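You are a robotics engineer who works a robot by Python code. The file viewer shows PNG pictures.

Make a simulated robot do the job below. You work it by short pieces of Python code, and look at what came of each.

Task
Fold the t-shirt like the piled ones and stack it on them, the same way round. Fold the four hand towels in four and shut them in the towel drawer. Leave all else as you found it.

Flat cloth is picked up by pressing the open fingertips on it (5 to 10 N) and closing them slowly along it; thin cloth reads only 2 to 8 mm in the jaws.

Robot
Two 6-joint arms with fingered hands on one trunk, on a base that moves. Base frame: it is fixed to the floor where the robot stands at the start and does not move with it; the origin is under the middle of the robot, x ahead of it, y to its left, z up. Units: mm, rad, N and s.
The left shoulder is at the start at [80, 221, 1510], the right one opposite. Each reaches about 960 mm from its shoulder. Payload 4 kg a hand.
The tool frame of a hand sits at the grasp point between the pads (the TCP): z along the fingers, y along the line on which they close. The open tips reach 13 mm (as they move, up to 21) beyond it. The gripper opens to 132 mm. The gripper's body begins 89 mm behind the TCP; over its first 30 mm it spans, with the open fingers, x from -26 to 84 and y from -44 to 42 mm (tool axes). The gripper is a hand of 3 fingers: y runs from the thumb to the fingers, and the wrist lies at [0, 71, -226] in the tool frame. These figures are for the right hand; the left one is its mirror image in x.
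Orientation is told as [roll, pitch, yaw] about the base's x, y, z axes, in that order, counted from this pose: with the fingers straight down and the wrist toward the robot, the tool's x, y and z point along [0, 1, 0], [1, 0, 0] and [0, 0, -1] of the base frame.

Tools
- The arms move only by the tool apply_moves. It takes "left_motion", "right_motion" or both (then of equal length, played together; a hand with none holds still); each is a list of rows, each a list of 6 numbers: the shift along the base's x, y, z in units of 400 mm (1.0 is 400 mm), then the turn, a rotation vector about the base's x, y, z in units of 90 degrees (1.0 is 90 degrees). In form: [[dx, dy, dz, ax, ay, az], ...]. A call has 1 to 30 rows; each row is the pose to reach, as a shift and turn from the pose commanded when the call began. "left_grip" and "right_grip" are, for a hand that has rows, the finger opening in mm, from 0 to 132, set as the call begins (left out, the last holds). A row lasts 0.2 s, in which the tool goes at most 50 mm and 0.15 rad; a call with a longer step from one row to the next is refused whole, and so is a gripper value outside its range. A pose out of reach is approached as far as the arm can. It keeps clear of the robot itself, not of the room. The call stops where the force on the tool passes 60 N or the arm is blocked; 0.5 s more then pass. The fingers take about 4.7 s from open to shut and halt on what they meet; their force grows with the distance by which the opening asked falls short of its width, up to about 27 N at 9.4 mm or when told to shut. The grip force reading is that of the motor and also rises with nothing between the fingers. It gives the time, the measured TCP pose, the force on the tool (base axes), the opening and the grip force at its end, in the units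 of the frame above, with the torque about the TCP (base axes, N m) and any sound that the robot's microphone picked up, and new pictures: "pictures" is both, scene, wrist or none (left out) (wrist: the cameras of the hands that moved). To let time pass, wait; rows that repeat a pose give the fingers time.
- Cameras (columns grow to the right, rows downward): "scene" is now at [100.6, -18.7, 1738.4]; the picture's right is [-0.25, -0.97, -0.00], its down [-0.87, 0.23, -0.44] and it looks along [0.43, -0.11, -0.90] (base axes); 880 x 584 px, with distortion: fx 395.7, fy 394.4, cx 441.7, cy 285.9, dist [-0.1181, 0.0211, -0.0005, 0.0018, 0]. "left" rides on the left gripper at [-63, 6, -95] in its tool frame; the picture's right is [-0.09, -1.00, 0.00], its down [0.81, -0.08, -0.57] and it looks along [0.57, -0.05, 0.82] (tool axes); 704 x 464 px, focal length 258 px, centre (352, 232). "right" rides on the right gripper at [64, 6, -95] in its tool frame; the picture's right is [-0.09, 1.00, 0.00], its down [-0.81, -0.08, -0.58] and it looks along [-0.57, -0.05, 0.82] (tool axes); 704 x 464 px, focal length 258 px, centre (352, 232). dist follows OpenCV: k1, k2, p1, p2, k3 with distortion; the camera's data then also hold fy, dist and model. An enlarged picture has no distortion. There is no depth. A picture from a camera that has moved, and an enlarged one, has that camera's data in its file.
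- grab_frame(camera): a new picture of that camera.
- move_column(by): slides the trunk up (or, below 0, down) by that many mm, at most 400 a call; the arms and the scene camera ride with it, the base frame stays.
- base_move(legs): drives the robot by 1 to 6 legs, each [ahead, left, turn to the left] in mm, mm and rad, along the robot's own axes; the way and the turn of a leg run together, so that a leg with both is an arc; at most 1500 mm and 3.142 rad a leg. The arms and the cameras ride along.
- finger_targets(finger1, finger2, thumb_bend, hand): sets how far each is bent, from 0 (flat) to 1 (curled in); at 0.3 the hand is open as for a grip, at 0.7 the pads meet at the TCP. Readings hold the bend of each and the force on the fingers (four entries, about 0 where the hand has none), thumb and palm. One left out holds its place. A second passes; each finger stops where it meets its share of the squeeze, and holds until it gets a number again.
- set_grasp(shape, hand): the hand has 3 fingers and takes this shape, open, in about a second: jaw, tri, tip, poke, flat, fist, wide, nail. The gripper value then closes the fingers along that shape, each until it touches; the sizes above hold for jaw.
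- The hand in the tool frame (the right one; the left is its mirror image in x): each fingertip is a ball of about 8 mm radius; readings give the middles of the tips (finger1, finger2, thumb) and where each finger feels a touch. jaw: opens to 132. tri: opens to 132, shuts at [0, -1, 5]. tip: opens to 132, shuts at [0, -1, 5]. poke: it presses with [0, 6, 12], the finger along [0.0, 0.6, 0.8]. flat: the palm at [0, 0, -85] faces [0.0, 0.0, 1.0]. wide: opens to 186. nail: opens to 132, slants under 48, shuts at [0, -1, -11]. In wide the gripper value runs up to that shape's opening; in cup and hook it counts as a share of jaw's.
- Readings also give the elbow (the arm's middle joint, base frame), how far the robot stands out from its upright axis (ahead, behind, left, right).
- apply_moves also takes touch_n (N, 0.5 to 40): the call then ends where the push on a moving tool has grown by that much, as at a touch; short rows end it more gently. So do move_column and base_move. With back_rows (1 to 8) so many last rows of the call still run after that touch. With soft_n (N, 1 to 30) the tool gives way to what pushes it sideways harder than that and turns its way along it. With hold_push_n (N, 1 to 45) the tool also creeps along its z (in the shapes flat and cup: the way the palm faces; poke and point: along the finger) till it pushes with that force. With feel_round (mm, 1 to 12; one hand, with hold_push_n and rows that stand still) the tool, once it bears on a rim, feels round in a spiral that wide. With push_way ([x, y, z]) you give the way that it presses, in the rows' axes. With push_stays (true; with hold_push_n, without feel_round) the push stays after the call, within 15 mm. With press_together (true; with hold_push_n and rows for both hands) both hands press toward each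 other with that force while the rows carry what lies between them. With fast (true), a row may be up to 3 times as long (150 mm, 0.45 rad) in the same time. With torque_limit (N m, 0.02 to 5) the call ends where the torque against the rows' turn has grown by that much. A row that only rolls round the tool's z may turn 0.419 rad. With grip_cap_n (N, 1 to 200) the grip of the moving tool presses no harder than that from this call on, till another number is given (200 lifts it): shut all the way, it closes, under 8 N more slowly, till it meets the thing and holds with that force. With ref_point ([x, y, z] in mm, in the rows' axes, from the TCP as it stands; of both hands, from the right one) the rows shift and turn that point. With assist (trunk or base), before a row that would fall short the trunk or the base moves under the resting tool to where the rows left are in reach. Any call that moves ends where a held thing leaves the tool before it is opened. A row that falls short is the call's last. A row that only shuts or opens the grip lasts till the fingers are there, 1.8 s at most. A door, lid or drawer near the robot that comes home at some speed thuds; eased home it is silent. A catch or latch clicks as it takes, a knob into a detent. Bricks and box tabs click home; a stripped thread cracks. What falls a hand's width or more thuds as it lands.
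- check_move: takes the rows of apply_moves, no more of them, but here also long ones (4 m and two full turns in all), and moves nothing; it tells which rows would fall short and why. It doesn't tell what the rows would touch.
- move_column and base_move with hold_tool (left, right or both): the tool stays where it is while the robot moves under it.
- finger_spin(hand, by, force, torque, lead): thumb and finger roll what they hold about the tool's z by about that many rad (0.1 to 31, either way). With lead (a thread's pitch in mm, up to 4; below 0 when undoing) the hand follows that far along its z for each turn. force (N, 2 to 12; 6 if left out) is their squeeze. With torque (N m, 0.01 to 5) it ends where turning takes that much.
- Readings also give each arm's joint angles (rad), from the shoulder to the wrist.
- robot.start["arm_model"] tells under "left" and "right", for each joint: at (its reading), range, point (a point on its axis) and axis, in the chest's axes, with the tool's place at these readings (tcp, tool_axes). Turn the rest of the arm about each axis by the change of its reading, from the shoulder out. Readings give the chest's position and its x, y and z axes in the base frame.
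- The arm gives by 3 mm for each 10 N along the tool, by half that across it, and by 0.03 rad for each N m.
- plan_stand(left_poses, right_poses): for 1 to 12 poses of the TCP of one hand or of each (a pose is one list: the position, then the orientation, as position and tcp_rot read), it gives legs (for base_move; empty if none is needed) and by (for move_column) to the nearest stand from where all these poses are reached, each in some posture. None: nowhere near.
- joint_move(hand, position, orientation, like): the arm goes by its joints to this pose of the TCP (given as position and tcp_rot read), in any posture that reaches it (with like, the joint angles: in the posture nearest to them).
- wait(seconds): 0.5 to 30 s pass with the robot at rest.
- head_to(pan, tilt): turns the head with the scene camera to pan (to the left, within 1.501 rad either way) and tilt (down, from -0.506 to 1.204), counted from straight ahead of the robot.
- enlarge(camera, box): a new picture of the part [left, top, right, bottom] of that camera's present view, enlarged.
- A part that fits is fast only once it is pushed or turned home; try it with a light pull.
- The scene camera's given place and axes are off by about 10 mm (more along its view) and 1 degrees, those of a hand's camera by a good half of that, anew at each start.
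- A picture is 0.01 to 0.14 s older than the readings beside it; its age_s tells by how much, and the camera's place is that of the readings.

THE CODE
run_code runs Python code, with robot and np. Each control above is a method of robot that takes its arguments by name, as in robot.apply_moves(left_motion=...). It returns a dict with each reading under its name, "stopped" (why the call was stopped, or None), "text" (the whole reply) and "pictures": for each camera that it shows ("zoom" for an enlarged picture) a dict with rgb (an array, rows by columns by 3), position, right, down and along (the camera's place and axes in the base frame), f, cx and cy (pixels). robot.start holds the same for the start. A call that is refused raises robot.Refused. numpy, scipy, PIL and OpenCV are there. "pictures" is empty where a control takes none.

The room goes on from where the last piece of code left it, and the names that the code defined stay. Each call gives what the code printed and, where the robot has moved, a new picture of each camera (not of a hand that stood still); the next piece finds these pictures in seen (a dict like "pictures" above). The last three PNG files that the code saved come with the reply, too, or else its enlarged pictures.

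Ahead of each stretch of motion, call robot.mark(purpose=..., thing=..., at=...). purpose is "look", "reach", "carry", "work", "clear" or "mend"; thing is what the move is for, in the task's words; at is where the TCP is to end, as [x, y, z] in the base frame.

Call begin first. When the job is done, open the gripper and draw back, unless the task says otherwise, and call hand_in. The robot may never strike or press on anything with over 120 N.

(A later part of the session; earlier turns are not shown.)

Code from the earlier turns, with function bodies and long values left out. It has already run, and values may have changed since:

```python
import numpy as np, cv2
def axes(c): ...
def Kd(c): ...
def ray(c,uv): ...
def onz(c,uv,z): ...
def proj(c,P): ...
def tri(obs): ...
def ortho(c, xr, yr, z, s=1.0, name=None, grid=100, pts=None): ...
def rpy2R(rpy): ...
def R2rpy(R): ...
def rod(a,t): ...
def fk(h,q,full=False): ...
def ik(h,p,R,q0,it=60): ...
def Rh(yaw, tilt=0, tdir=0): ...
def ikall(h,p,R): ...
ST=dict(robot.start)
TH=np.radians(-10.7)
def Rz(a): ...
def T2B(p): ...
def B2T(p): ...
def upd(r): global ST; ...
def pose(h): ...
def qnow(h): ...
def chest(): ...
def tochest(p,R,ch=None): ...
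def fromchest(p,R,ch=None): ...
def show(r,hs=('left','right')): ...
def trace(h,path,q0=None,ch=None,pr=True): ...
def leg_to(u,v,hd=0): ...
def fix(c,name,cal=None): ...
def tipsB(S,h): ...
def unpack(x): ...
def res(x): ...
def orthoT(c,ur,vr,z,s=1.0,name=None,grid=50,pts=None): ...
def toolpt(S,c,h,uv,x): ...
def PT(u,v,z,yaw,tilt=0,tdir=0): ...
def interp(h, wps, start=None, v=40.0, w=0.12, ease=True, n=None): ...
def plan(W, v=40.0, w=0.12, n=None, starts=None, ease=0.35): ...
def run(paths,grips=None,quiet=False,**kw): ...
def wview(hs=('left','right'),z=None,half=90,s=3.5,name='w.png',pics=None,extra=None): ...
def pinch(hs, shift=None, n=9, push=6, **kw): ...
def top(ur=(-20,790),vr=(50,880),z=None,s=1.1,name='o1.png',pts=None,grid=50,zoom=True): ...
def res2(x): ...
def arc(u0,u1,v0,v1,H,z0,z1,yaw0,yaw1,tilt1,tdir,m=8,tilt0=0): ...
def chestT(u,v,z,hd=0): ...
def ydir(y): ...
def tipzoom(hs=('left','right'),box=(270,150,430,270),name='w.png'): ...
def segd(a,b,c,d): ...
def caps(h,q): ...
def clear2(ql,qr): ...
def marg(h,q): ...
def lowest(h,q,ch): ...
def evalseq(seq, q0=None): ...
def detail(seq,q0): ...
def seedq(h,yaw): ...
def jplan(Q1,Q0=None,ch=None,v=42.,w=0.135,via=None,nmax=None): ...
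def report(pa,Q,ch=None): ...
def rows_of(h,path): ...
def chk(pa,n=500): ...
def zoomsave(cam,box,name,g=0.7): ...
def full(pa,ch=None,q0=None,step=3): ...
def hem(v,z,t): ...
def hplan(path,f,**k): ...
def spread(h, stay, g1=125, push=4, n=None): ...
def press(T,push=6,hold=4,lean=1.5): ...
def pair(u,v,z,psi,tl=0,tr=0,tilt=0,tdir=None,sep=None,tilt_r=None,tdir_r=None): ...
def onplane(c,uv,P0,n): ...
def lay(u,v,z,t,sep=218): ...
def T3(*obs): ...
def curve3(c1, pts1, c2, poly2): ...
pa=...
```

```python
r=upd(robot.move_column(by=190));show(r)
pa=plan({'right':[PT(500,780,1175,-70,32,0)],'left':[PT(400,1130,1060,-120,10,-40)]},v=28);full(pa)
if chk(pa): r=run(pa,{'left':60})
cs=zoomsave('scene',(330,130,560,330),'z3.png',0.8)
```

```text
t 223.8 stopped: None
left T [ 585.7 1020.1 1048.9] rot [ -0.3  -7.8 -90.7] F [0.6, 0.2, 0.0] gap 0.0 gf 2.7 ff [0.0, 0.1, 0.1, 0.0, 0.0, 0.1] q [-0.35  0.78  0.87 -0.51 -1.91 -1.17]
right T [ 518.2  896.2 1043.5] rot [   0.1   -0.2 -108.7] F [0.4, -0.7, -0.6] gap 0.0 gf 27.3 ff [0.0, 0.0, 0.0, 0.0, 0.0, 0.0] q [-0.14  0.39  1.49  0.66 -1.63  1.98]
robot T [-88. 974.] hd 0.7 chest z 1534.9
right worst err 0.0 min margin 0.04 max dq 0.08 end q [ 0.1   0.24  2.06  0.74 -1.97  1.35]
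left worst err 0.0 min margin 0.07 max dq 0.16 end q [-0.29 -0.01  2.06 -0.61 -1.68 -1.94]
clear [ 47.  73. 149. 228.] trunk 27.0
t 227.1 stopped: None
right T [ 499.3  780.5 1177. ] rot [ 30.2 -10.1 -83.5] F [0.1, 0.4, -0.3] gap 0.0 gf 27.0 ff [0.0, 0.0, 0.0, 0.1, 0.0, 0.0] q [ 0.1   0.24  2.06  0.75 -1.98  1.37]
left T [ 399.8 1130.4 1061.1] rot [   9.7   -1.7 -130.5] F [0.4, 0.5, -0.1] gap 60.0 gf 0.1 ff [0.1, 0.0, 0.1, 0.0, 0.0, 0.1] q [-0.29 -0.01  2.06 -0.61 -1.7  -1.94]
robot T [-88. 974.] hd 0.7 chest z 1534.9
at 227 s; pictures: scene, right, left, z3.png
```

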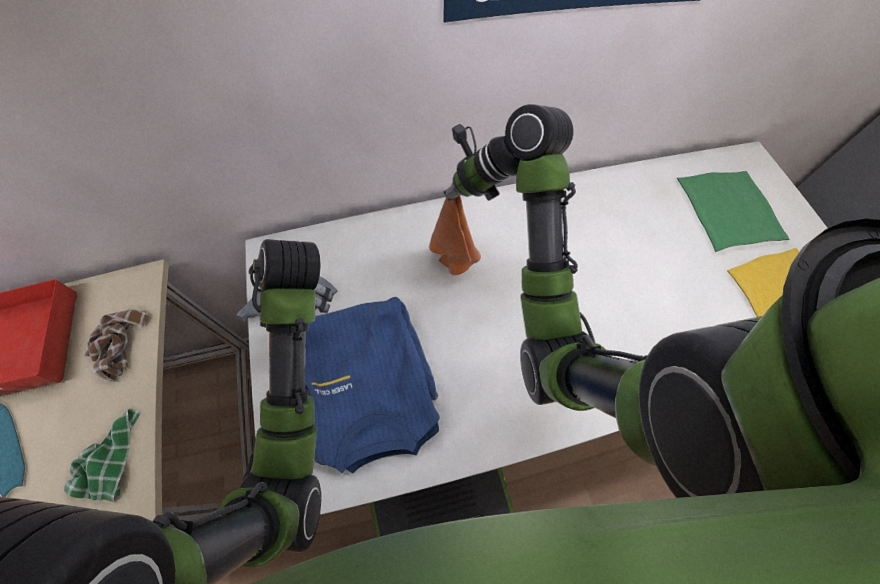

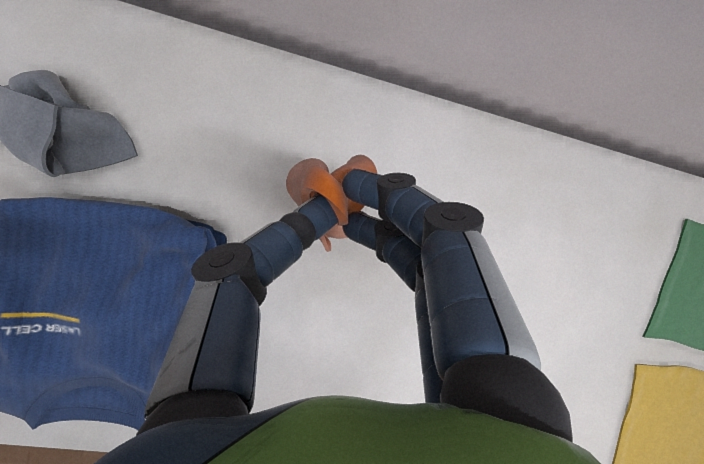

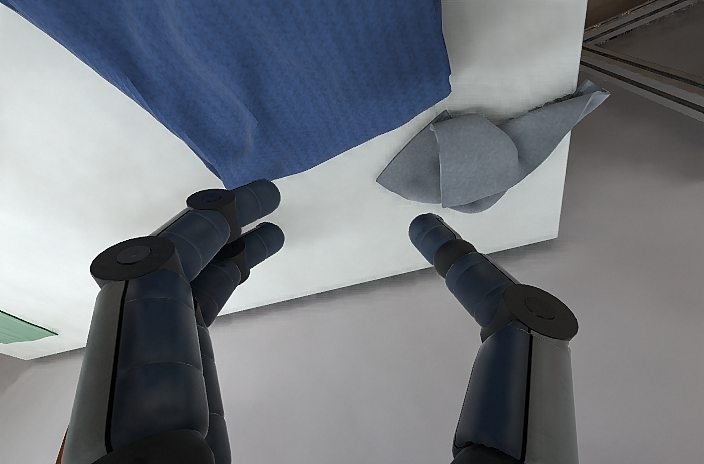

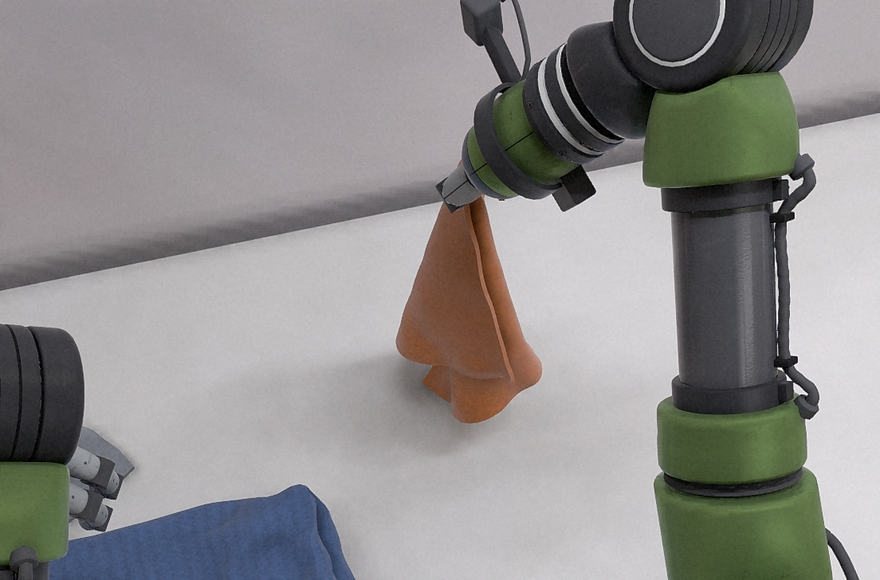

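```python
za=zoomsave('right',(270,140,400,265),'z1.png',0.7)
cs=zoomsave('scene',(415,190,500,285),'z3.png',0.7)
```

```text
at 229 s; pictures: z1.png, z3.png
```

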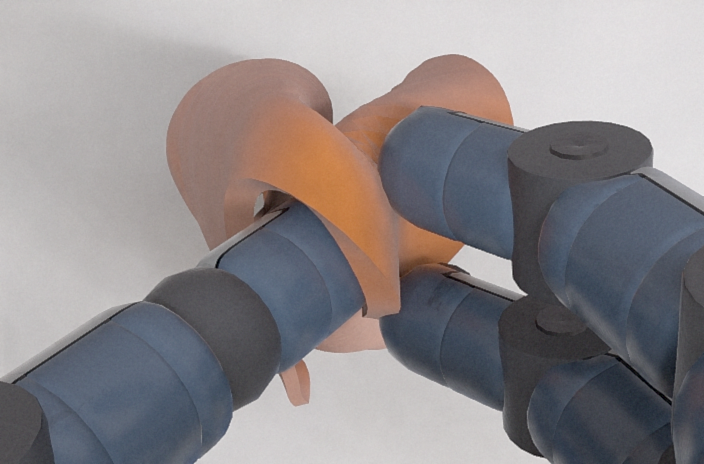

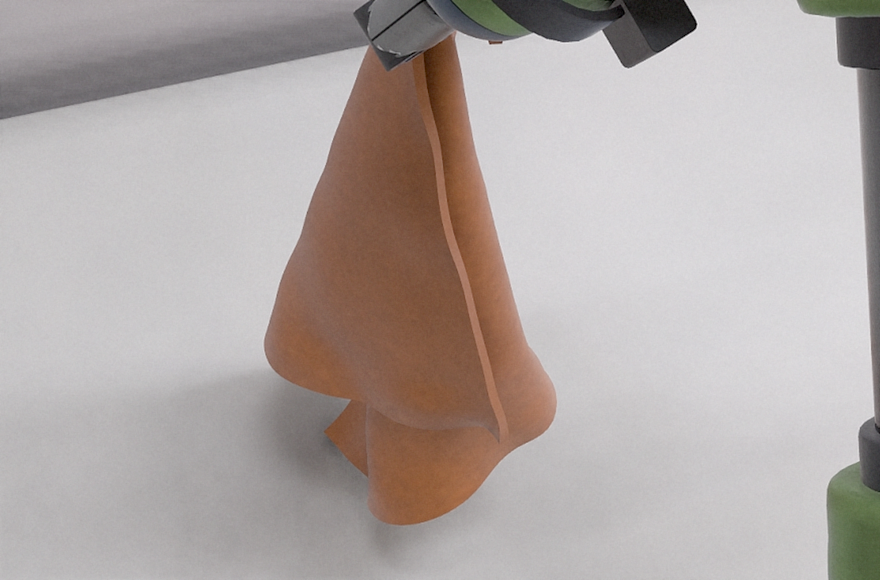

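```python
print('corner',T3((cs,(503,442)),(za,(300,404))))
print('left flute',T3((cs,(266,345)),(za,(168,140))))
print('bottom edge',curve3(cs,[(480,431),(440,431)],za,[(300,404),(283,372),(250,310),(210,250),(175,185),(168,140)]))
print('bottom edge',curve3(za,[(210,250),(180,200)],cs,[(500,440),(480,431),(440,431),(400,420),(360,400),(310,390),(275,372),(266,345)]))
def pose_zy(p,z,y):
    z=np.array(z,float);z/=np.linalg.norm(z);y=np.array(y,float);y-=z*(y@z);y/=np.linalg.norm(y)
    return T2B(p),Rz(TH)@np.c_[np.cross(y,z),y,z]
for az in(40,20,0):
  for el in(20,35):
    a=np.radians(az);e_=np.radians(el);zz=[np.cos(a)*np.cos(e_),np.sin(a)*np.cos(e_),-np.sin(e_)]
    for sg in(1,-1):
        P_=pose_zy([455,785,930],zz,sg*np.array([-np.sin(a),np.cos(a),0]))
        so=ikall('left',*tochest(*P_))
        print(az,el,sg,[(np.round(q_,2).tolist(),np.round(clear2(q_,qnow('right'))).tolist(),round(lowest('left',q_,chest()))) for q_ in so if q_[4]<0])
```

```text
corner (array([452.3, 776.8, 958.7]), array([12.7, 13.9]))
left flute (array([535.9, 847.7, 928.8]), array([2.5, 3. ]))
bottom edge [[454.5 781.3 965.8   1.1]
 [466.4 792.7 950.7   0.1]]
bottom edge [[499.9 824.8 936.4   0.1]
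 [515.7 840.  928.4   0.1]]
40 20 1 []
40 20 -1 []
40 35 1 []
40 35 -1 []
20 20 1 [([-1.05, 0.49, 0.51, -1.87, -0.67, -2.33], [82.0, 39.0], 937)]
20 20 -1 []
20 35 1 [([-1.0, 0.37, 0.9, -1.19, -0.52, -2.9], [67.0, 25.0], 977)]
20 35 -1 []
0 20 1 [([-0.94, 0.23, 0.93, -2.19, -0.24, -2.23], [132.0, 14.0], 937)]
0 20 -1 []
0 35 1 [([-0.89, 0.21, 1.13, -0.33, -0.23, 2.35], [103.0, 17.0], 977)]
0 35 -1 []
at 229 s; pictures: none, as the robot has not moved
```

```python
robot.mark(purpose='carry',thing='orange hand towel',at=T2B([260,330,1200]).tolist())
r=upd(robot.base_move(legs=[leg_to(-300,345,0)]));show(r)
x,y,a=ST['robot x, y, heading'];pr=B2T([x,y,0])[:2]
tgt=pose_zy([pr[0]+330,pr[1]+110,985],[0.9,-0.15,-0.42],[-0.15,-0.98,0])
so=[q_ for q_ in ikall('left',*tochest(*tgt)) if q_[4]<0];print(so)
pa=plan({'right':[PT(pr[0]+575,pr[1]-10,1200,-115,32,-45)],'left':[tgt]},v=25,w=0.09);full(pa)
print(chk(pa))
```

```text
t 233.3 stopped: None
left T [ 187.6  507.9 1061.1] rot [   9.7   -1.8 -131. ] F [0.4, 0.1, -0.3] gap 60.0 gf 0.0 ff [0.1, 0.0, 0.1, 0.0, 0.1, 0.0] q [-0.29 -0.    2.06 -0.62 -1.7  -1.94]
right T [ 283.4  157.4 1177.1] rot [ 30.1 -10.2 -84. ] F [-0.4, -0.1, -0.3] gap 0.0 gf 26.9 ff [0.1, 0.0, 0.0, 0.0, 0.0, 0.0] q [ 0.1   0.24  2.06  0.75 -1.98  1.37]
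robot T [-299.  353.] hd -0.0 chest z 1534.9
[array([-1.319, -0.567,  1.896, -1.163, -1.796,  0.059])]
right worst err 0.0 min margin 0.06 max dq 0.08 end q [-0.55  0.37  1.96 -0.07 -1.63  2.34]
left worst err 0.0 min margin 0.21 max dq 0.2 end q [-1.32 -0.57  1.9  -1.16 -1.8   0.06]
clear [221. 211. 172. 151. 149.] trunk 5.0
True
at 234 s; pictures: scene, right, left
```

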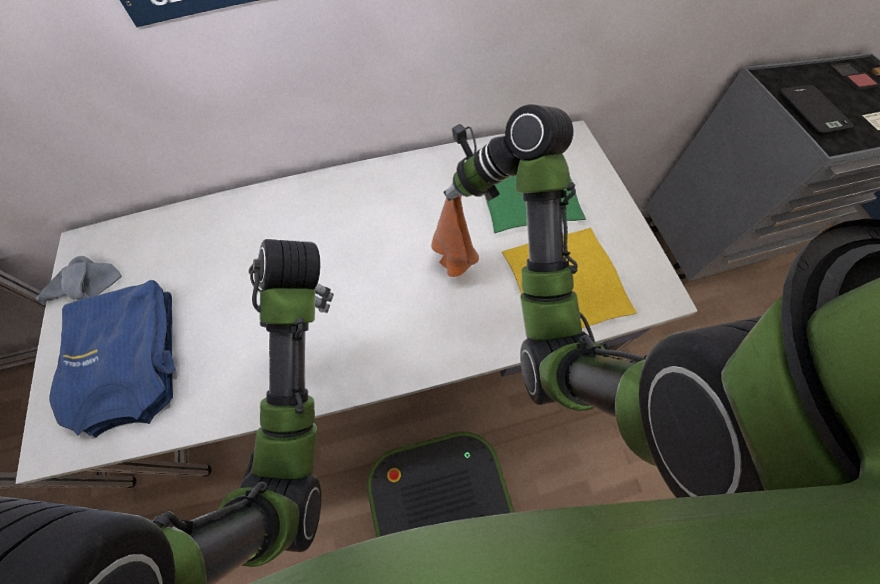

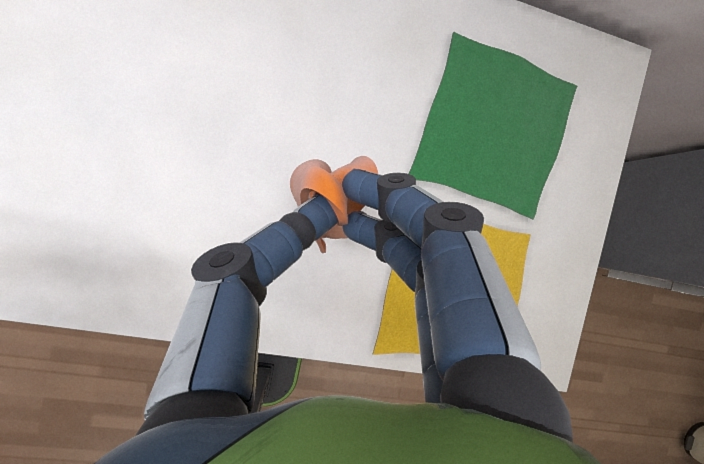

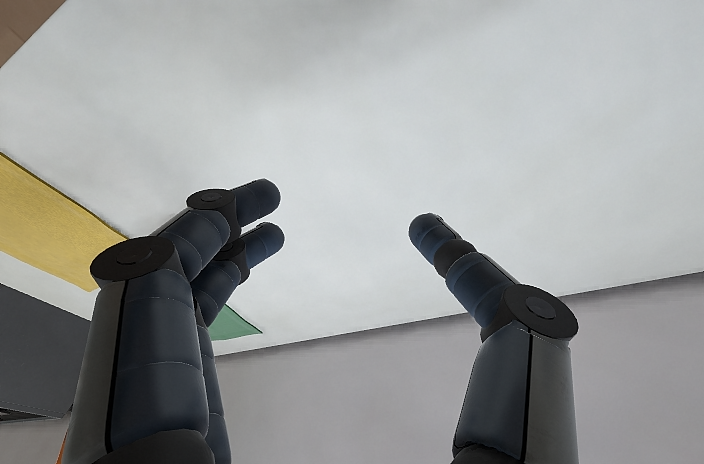

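```python
tgt=pose_zy([pr[0]+470,pr[1]+55,1005],[0.9,-0.22,-0.36],[-0.24,-0.97,0])
pa=plan({'right':[PT(pr[0]+620,pr[1]-10,1205,-125,30,-50)],'left':[tgt]},v=22,w=0.09);full(pa)
robot.mark(purpose='reach',thing='orange hand towel, second corner',at=T2B([pr[0]+590,pr[1]+20,995]).tolist())
if chk(pa): r=run(pa,{'left':50})
cs=zoomsave('scene',(300,150,440,300),'z3.png',0.7)
zb=zoomsave('left',(200,150,520,440),'z2.png',0.7)
```

```text
right worst err 0.0 min margin 0.06 max dq 0.09 end q [-0.51  0.47  1.8  -0.12 -1.55  2.47]
left worst err 0.0 min margin 0.35 max dq 0.15 end q [-0.83 -0.32  1.77 -1.31 -1.3  -0.19]
clear [218. 192. 155. 111.  95.] trunk 7.0
t 238.3 stopped: None
right T [ 321.2  340.5 1204. ] rot [  29.5   -7.4 -137.7] F [-0.5, 0.3, -0.9] gap 0.0 gf 27.4 ff [0.1, 0.0, 0.0, 0.1, 0.0, 0.0] q [-0.52  0.47  1.81 -0.13 -1.55  2.47]
left T [ 170.2  407.3 1005.6] rot [  68.9    0.  -114.6] F [1.2, 1.2, -1.7] gap 50.2 gf 0.0 ff [0.0, 0.0, 0.0, 0.0, 0.0, 0.0] q [-0.83 -0.33  1.78 -1.32 -1.3  -0.19]
robot T [-299.  352.] hd -0.0 chest z 1534.9
at 239 s; pictures: scene, right, left, z3.png, z2.png
```

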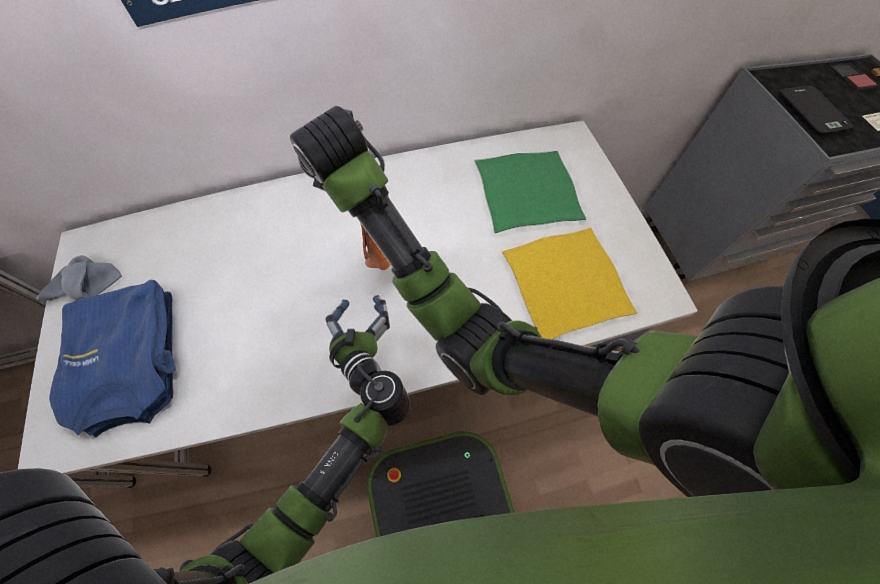

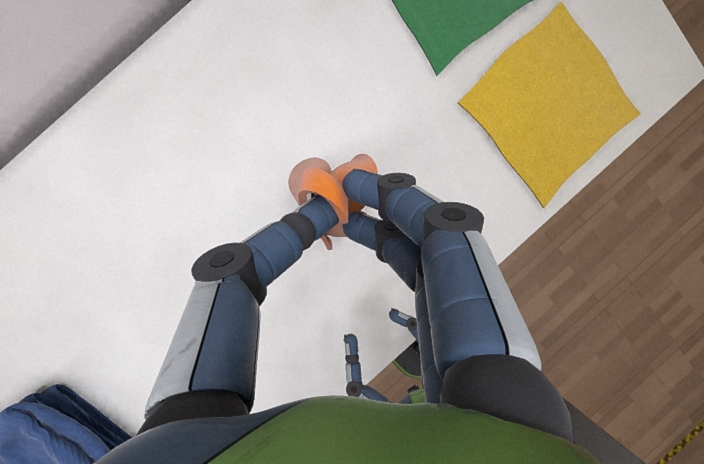

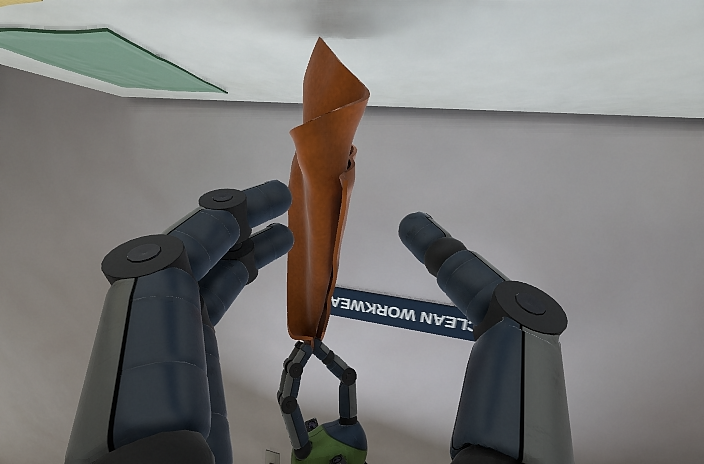

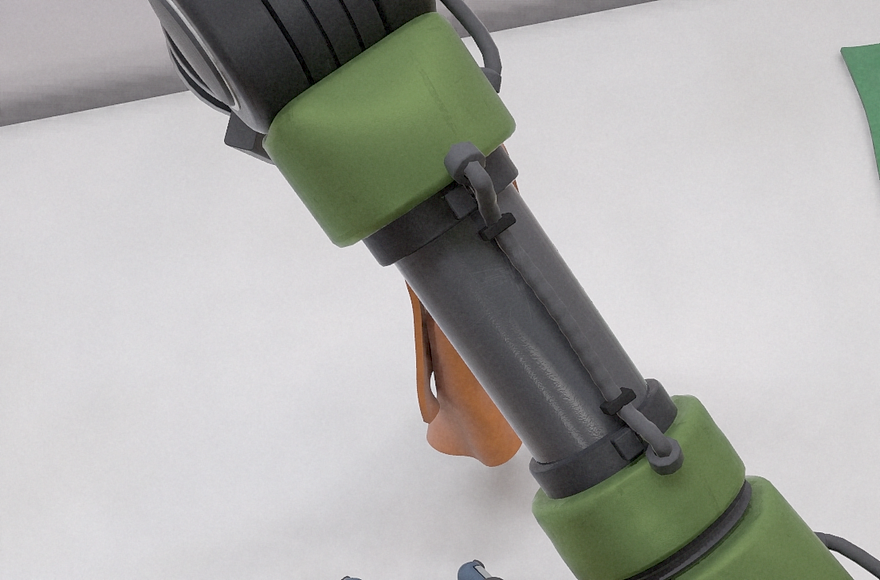

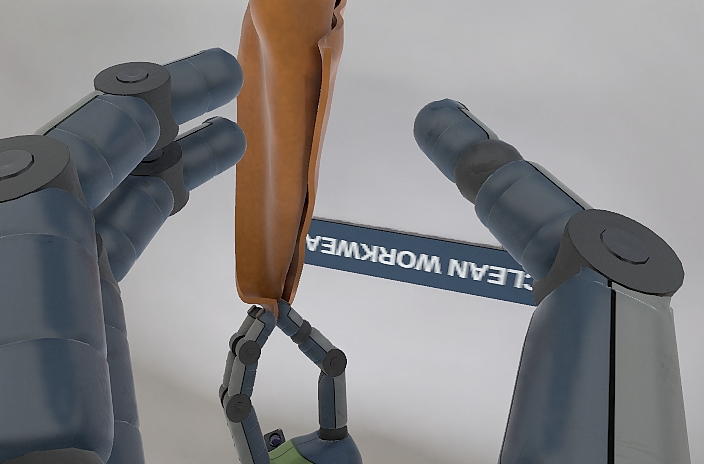

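```python
from PIL import Image
cS=robot.grab_frame(camera='scene')['pictures']['scene']
cL=robot.grab_frame(camera='left')['pictures']['left']
cR=robot.grab_frame(camera='right')['pictures']['right']
def sv(c,n,g=0.7,s=1):
    im=np.clip(255*(c['rgb']/255.)**g,0,255).astype(np.uint8)
    I=Image.fromarray(im)
    if s!=1: I=I.resize((int(I.width*s),int(I.height*s)),Image.LANCZOS)
    I.save(n)
sv(cS,'a.png');
print(proj(fix(cS,'scene'),T2B([[290,375,985],[321,340,1204]])))
print(proj(fix(cL,'left'),T2B([[290,375,985],[321,340,1204]])))
zl=zoomsave('left',(231,60,471,260),'b.png')
uv=proj(fix(cS,'scene'),T2B([[290,375,985]]))[0]
zs=zoomsave('scene',(int(uv[0]-70),int(uv[1]-70),int(uv[0]+70),int(uv[1]+50)),'c.png')
```

```text
[[366.585 258.412]
 [363.445 180.498]]
[[343.139 174.861]
 [308.788 354.536]]
at 242 s; pictures: a.png, b.png, c.png
```

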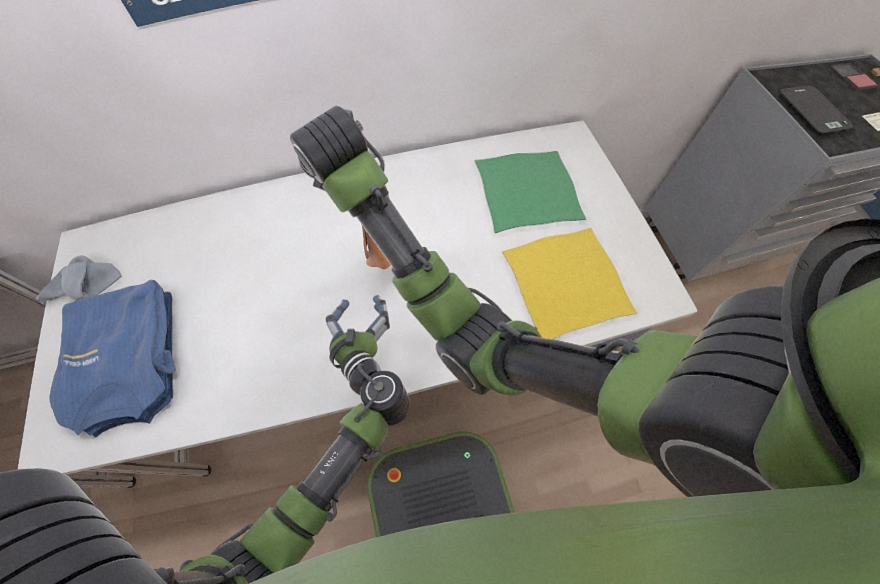

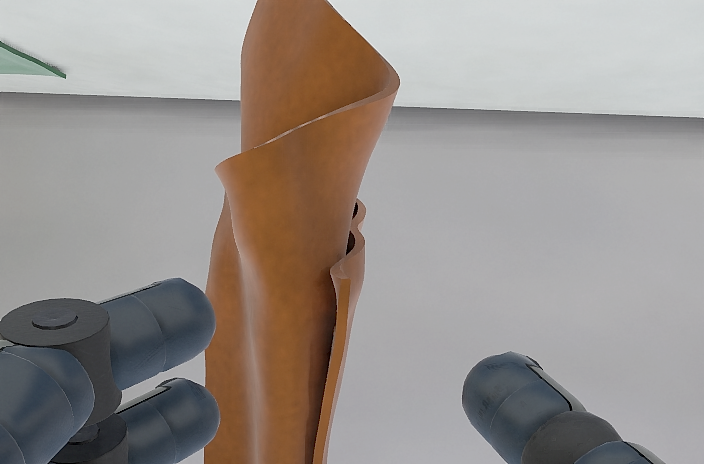

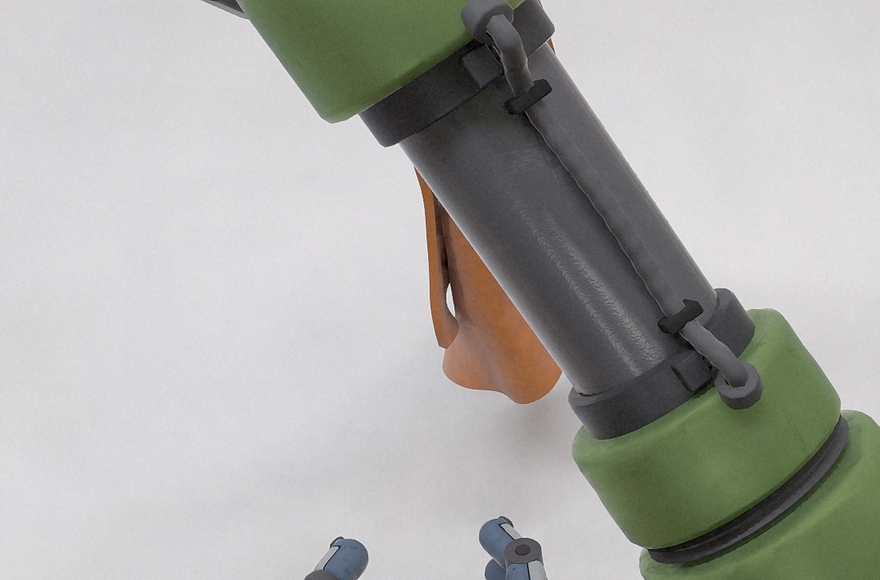

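```python
print(T3((zl,(343,278)),(zs,(440,346))))
sv(cR,'a.png');sv(cL,'b.png')
zr=zoomsave('right',(260,190,400,300),'c.png')
print(show(ST))
```

```text
(array([287.3, 379.5, 988.9]), array([0.1, 0.1]))
t 238.3 stopped: None
left T [ 170.2  407.3 1005.6] rot [  68.9    0.  -114.6] F [1.2, 1.2, -1.7] gap 50.2 gf 0.0 ff [0.0, 0.0, 0.0, 0.0, 0.0, 0.0] q [-0.83 -0.33  1.78 -1.32 -1.3  -0.19]
right T [ 321.2  340.5 1204. ] rot [  29.5   -7.4 -137.7] F [-0.5, 0.3, -0.9] gap 0.0 gf 27.4 ff [0.1, 0.0, 0.0, 0.1, 0.0, 0.0] q [-0.52  0.47  1.81 -0.13 -1.55  2.47]
robot T [-299.  352.] hd -0.0 chest z 1534.9
None
at 242 s; pictures: a.png, b.png, c.png
```

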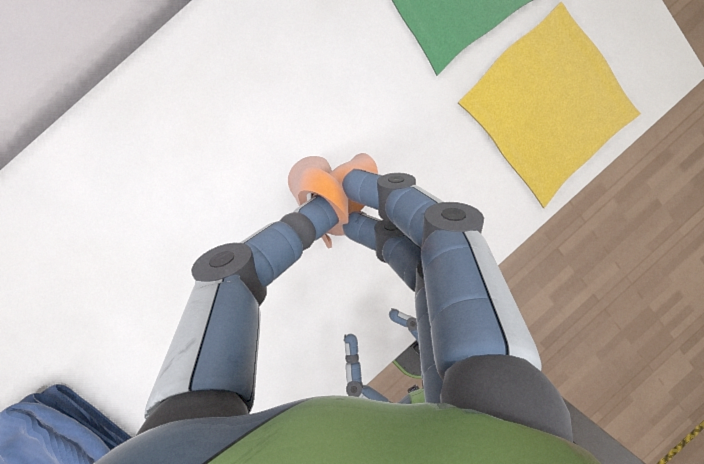

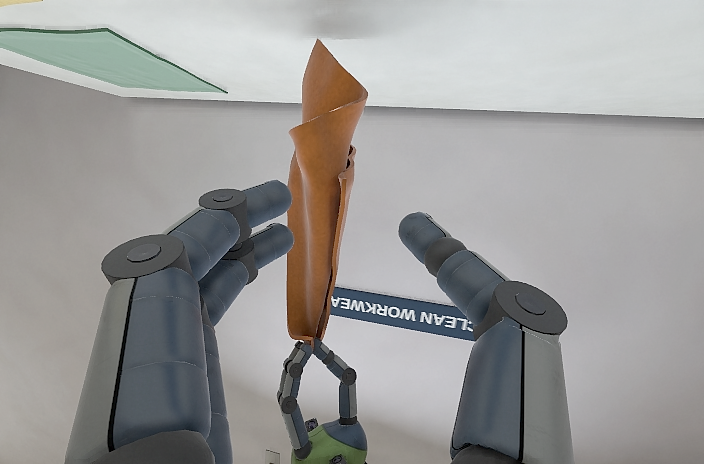

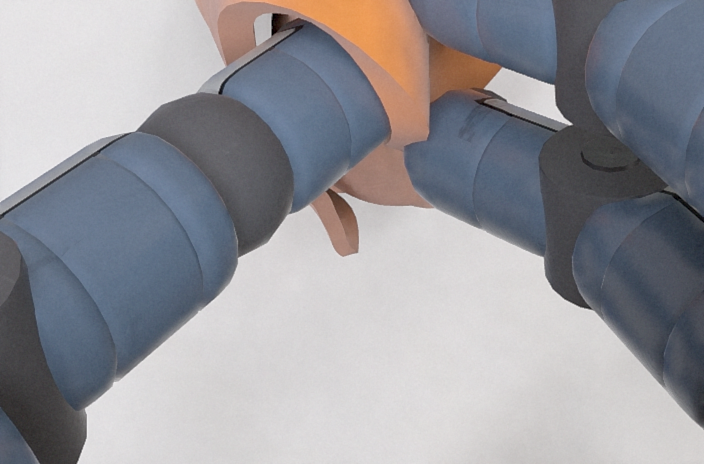

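```python
print(T3((zl,(343,278)),(zs,(440,346)),(zr,(349,254))))
for px in [(349,254),(345,225),(335,195),(320,200),(330,185),(360,200),(400,207),(432,205)]:
    print(px,[B2T(onz(zr,np.array(px,float),z)).round(0).tolist() for z in (990,900)])
for px in [(440,346),(452,335),(457,322),(450,310),(446,290),(445,260),(455,285),(443,365),(470,388),(520,403),(560,375)]:
    print(px,[B2T(onz(zs,np.array(px,float),z)).round(0).tolist() for z in (990,950,900)])
```

```text
(array([289.5, 380.1, 988.2]), array([3.4, 3.4, 6.9]))
(349, 254) [[[291.0, 381.0, 990.0]], [[280.0, 392.0, 900.0]]]
(345, 225) [[[299.0, 376.0, 990.0]], [[290.0, 385.0, 900.0]]]
(335, 195) [[[308.0, 372.0, 990.0]], [[301.0, 380.0, 900.0]]]
(320, 200) [[[310.0, 377.0, 990.0]], [[304.0, 386.0, 900.0]]]
(330, 185) [[[311.0, 371.0, 990.0]], [[305.0, 379.0, 900.0]]]
(360, 200) [[[301.0, 368.0, 990.0]], [[293.0, 374.0, 900.0]]]
(400, 207) [[[292.0, 360.0, 990.0]], [[281.0, 364.0, 900.0]]]
(432, 205) [[[285.0, 352.0, 990.0]], [[273.0, 354.0, 900.0]]]
(440, 346) [[[287.0, 379.0, 990.0]], [[311.0, 382.0, 950.0]], [[342.0, 385.0, 900.0]]]
(452, 335) [[[291.0, 373.0, 990.0]], [[316.0, 375.0, 950.0]], [[348.0, 377.0, 900.0]]]
(457, 322) [[[298.0, 369.0, 990.0]], [[323.0, 371.0, 950.0]], [[355.0, 373.0, 900.0]]]
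(450, 310) [[[305.0, 371.0, 990.0]], [[331.0, 373.0, 950.0]], [[363.0, 376.0, 900.0]]]
(446, 290) [[[317.0, 371.0, 990.0]], [[343.0, 373.0, 950.0]], [[376.0, 376.0, 900.0]]]
(445, 260) [[[334.0, 368.0, 990.0]], [[361.0, 370.0, 950.0]], [[396.0, 373.0, 900.0]]]
(455, 285) [[[319.0, 366.0, 990.0]], [[345.0, 368.0, 950.0]], [[378.0, 370.0, 900.0]]]
(443, 365) [[[276.0, 380.0, 990.0]], [[300.0, 382.0, 950.0]], [[331.0, 385.0, 900.0]]]
(470, 388) [[[260.0, 370.0, 990.0]], [[284.0, 372.0, 950.0]], [[313.0, 374.0, 900.0]]]
(520, 403) [[[246.0, 348.0, 990.0]], [[269.0, 349.0, 950.0]], [[297.0, 350.0, 900.0]]]
(560, 375) [[[256.0, 327.0, 990.0]], [[280.0, 327.0, 950.0]], [[309.0, 327.0, 900.0]]]
at 242 s; pictures: none, as the robot has not moved
```

```python
print(curve3(zl,[(398,85),(370,98),(330,114),(290,132),(250,150),(217,165)],zs,[(457,325),(445,355),(443,368),(452,382),(470,388),(495,391),(520,403),(545,395),(562,372)]))
print(curve3(zl,[(343,280),(337,330),(330,390),(322,460)],zs,[(440,346),(433,290),(428,230),(418,175)]))
print(B2T(tipsB(ST,'left')).round(1))
print(B2T(zl['position']).round(1))
```

```text
[[322.  386.9 912.    4. ]
 [344.9 373.5 912.1   0. ]
 [293.8 368.8 930.2   0. ]
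 [282.5 357.3 939.1   0. ]
 [270.6 347.1 947.6   0. ]
 [269.2 335.6 953.3   0. ]]
[[ 288.7  379.3  989.7    0. ]
 [ 296.6  376.6 1010.     0. ]
 [ 315.9  371.1 1039.6    0. ]
 [ 322.1  368.2 1075.3    0. ]]
[[ 162.3  375.   992.4]
 [ 170.9  372.6 1014.4]
 [ 182.4  439.4 1004.1]]
[ 60.1 428.5 979.8]
at 242 s; pictures: none, as the robot has not moved
```

```python
zL=[0.9,-0.22,-0.36];yL=[-0.24,-0.97,0]
pa=plan({'left':[pose_zy([255,393,1012],zL,yL),pose_zy([286,388.5,1009],zL,yL),pose_zy([298,404,1010],zL,yL)]},v=22,w=0.1)
full(pa);print(len(pa['left']),chk(pa))
robot.mark(purpose='reach',thing='orange hand towel, second corner',at=list(pa['left'][-1][0]))
r=run(pa,{'left':30})
zl=zoomsave('left',(251,110,451,300),'b.png')
uv=proj(fix(cS,'scene'),T2B([[290,385,995]]))[0]
zs=zoomsave('scene',(int(uv[0]-45),int(uv[1]-40),int(uv[0]+45),int(uv[1]+30)),'c.png')
zr=zoomsave('right',(260,190,400,300),'a.png')
```

```text
left worst err 0.0 min margin 0.74 max dq 0.05 end q [-0.56 -0.06  1.54 -1.3  -1.06 -0.31]
8 True
t 244.2 stopped: None
left T [ 298.3  403.4 1009.6] rot [  68.8    0.  -114.2] F [0.9, 0.7, -1.8] gap 31.0 gf 0.1 ff [0.0, 0.0, 0.0, 0.1, 0.0, 0.1] q [-0.57 -0.06  1.55 -1.3  -1.06 -0.3 ]
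robot T [-299.  352.] hd -0.0 chest z 1534.9
at 245 s; pictures: scene, left, b.png, c.png, a.png
```

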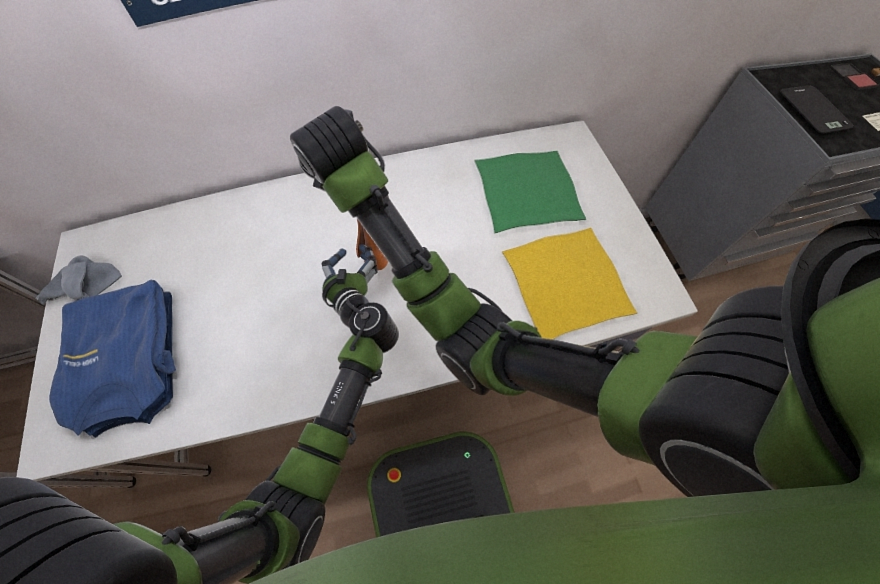

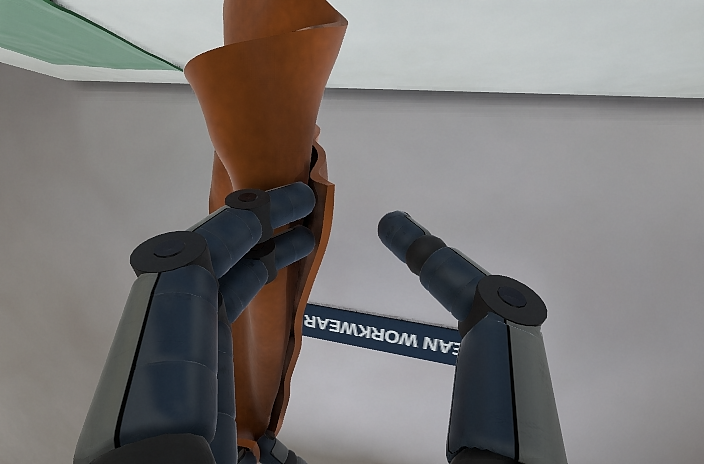

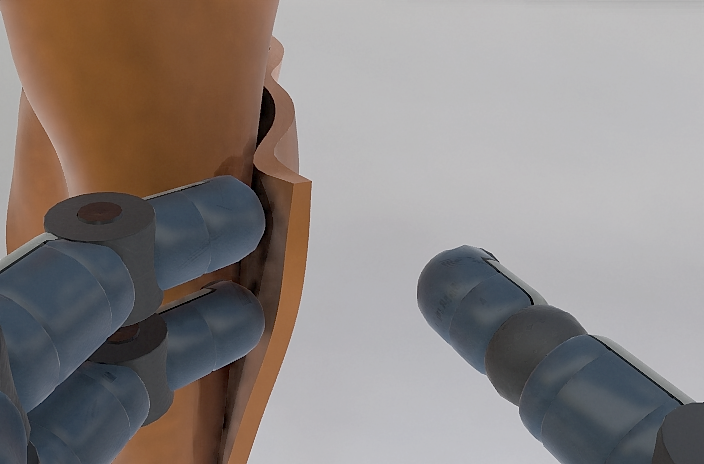

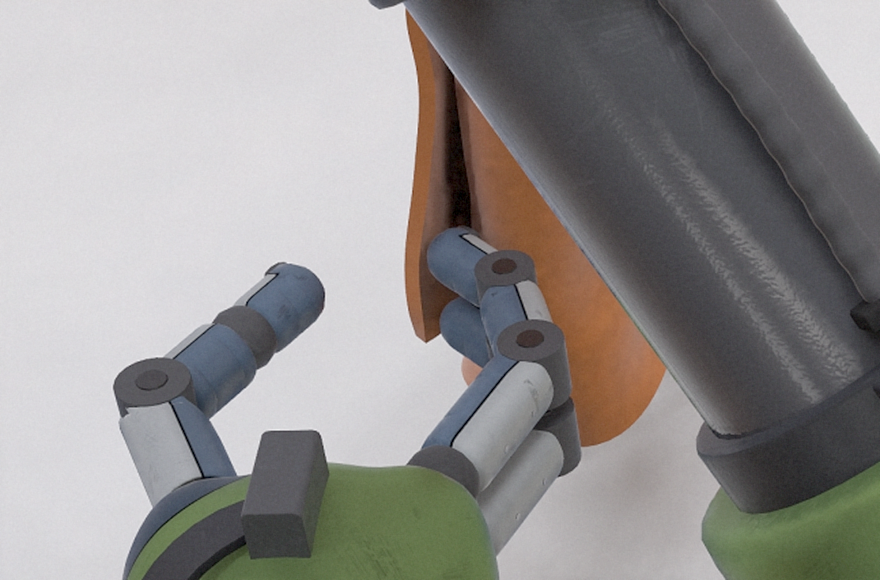

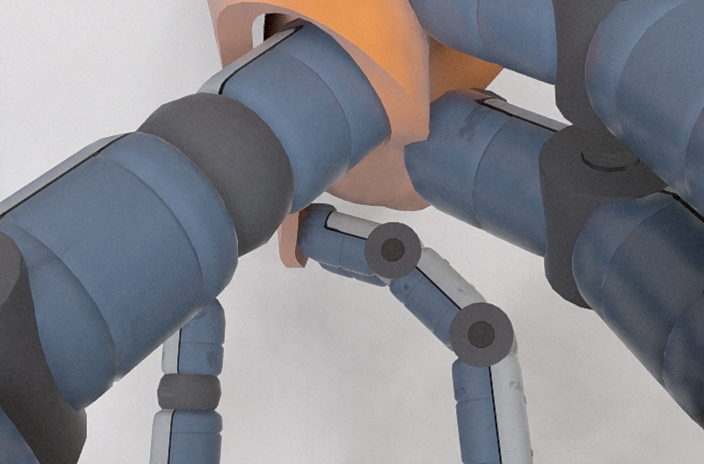

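```python
P,e=T3((zl,(302,181)),(zs,(425,341)),(zr,(293,267)));print(P,e)
p,R=pose('left');print('tool',(R.T@(T2B(P)-p)).round(1))
print(B2T(tipsB(ST,'left')).round(1))
for px in [(293,267),(290,245)]:
    for z in (1000,1010,1020,1030):
        q=onz(zr,np.array(px,float),z)[0];print(px,z,B2T(q).round(),(R.T@(q-p)).round(1))
```

```text
[297.3 394.4 989.2] [ 8.9 13.5 11.7]
tool [-18.6   9.    8.4]
[[ 293.2  381.   996.8]
 [ 301.1  379.9 1018.7]
 [ 307.6  426.4 1008.1]]
(293, 267) 1000 [ 301.  395. 1000.] [-7.4  7.3  7.6]
(293, 267) 1010 [ 302.  394. 1010.] [2.4 8.6 5.2]
(293, 267) 1020 [ 303.  392. 1020.] [12.2  9.9  2.8]
(293, 267) 1030 [ 304.  391. 1030.] [22.  11.2  0.4]
(290, 245) 1000 [ 306.  391. 1000.] [-5.1  9.7 13.4]
(290, 245) 1010 [ 307.  390. 1010.] [ 4.6 11.  10.8]
(290, 245) 1020 [ 308.  389. 1020.] [14.4 12.2  8.3]
(290, 245) 1030 [ 309.  387. 1030.] [24.1 13.4  5.7]
at 245 s; pictures: none, as the robot has not moved
```

```python
zL2=[0.86,-0.34,-0.37];yL2=[-0.37,-0.93,0]
pa=plan({'left':[pose_zy([316,400,1012],zL2,yL2)]},v=9,w=0.06)
r=run(pa)
zl=zoomsave('left',(251,110,451,300),'b.png')
zs=zoomsave('scene',(int(uv[0]-45),int(uv[1]-45),int(uv[0]+45),int(uv[1]+25)),'c.png')
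zr=zoomsave('right',(260,190,400,300),'a.png')
```

```text
t 246.8 stopped: None
left T [ 315.6  399.6 1012.4] rot [  68.2    0.4 -122.6] F [1.5, 1.7, -2.2] gap 31.0 gf 0.2 ff [0.1, 0.0, 0.1, 0.0, 0.0, 0.0] q [-0.48 -0.06  1.57 -1.25 -0.84 -0.42]
robot T [-299.  352.] hd -0.0 chest z 1534.9
at 247 s; pictures: scene, left, b.png, c.png, a.png
```

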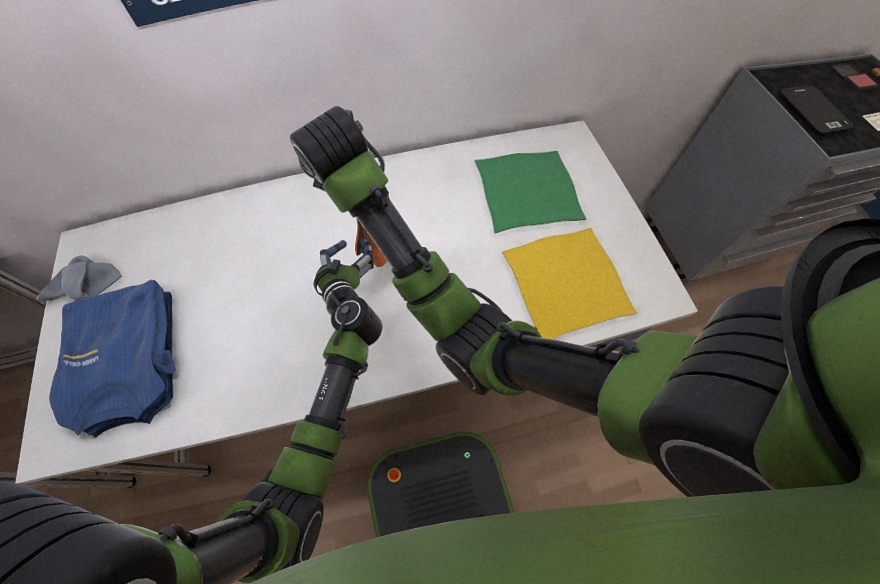

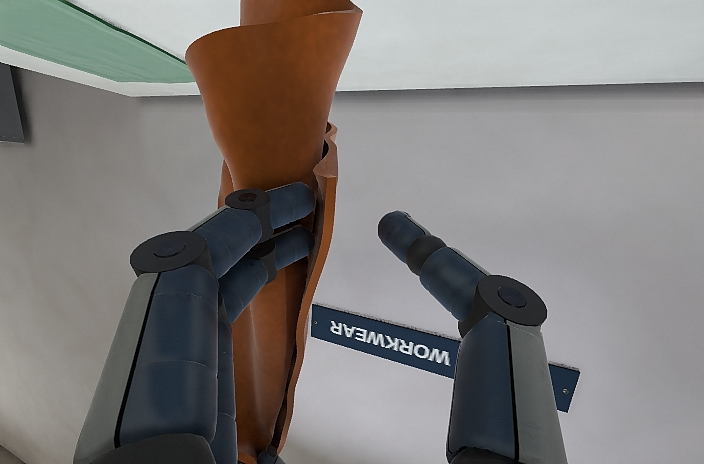

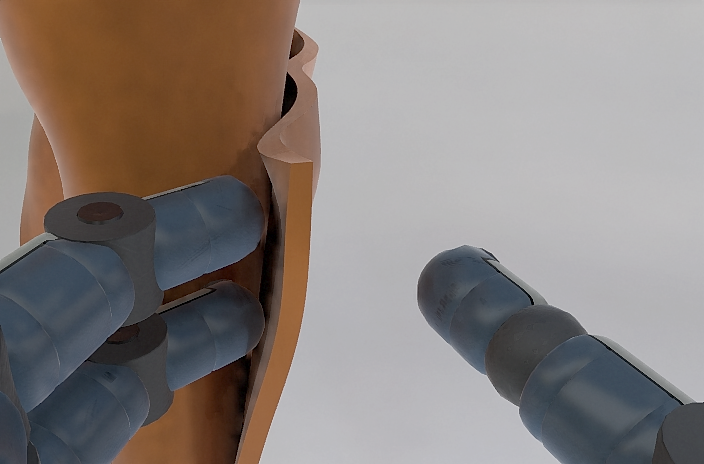

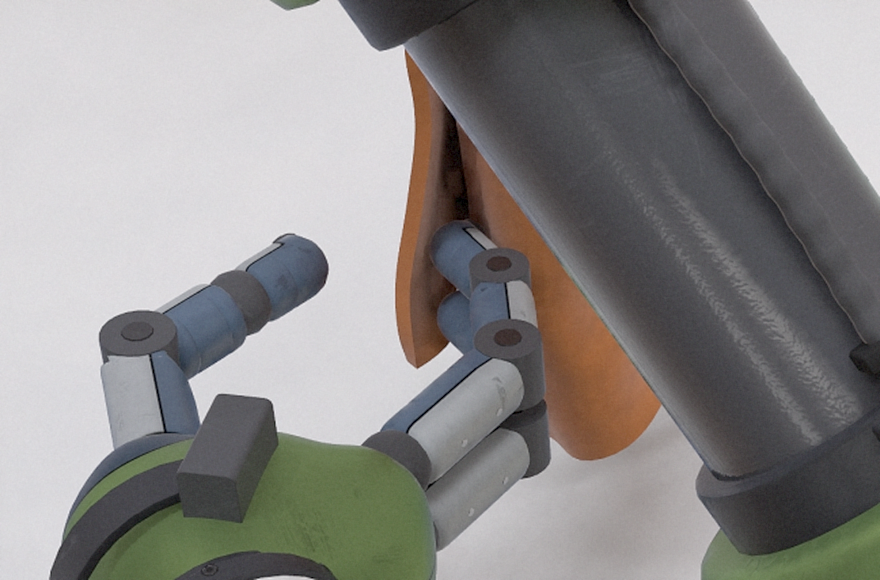

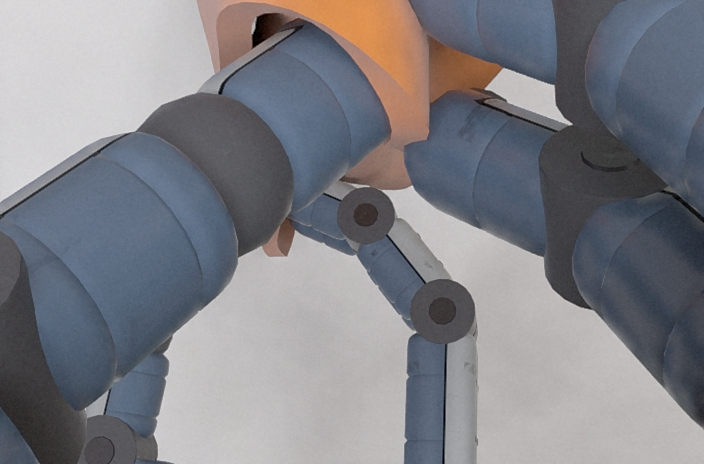

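```python
yv=np.array(yL2)/np.linalg.norm(yL2)
p1=np.array([316,400,1012.])+yv*11+np.array(zL2)*2
pa=plan({'left':[pose_zy(p1,zL2,yL2)]},n=5);pa['left']+= [pa['left'][-1]]*3
r=run(pa,{'left':0})
zl=zoomsave('left',(251,110,451,300),'b.png')
zs=zoomsave('scene',(int(uv[0]-45),int(uv[1]-45),int(uv[0]+45),int(uv[1]+25)),'c.png')
zr=zoomsave('right',(270,130,430,280),'a.png')
```

```text
t 249.2 stopped: None
left T [ 313.5  389.1 1010.8] rot [  68.2   -0.3 -122.3] F [1.6, 1.1, -0.7] gap 0.0 gf 26.9 ff [0.0, 0.0, 0.0, 0.0, 0.0, 0.1] q [-0.5  -0.05  1.55 -1.25 -0.87 -0.4 ]
robot T [-299.  352.] hd -0.0 chest z 1534.9
at 250 s; pictures: scene, left, b.png, c.png, a.png
```

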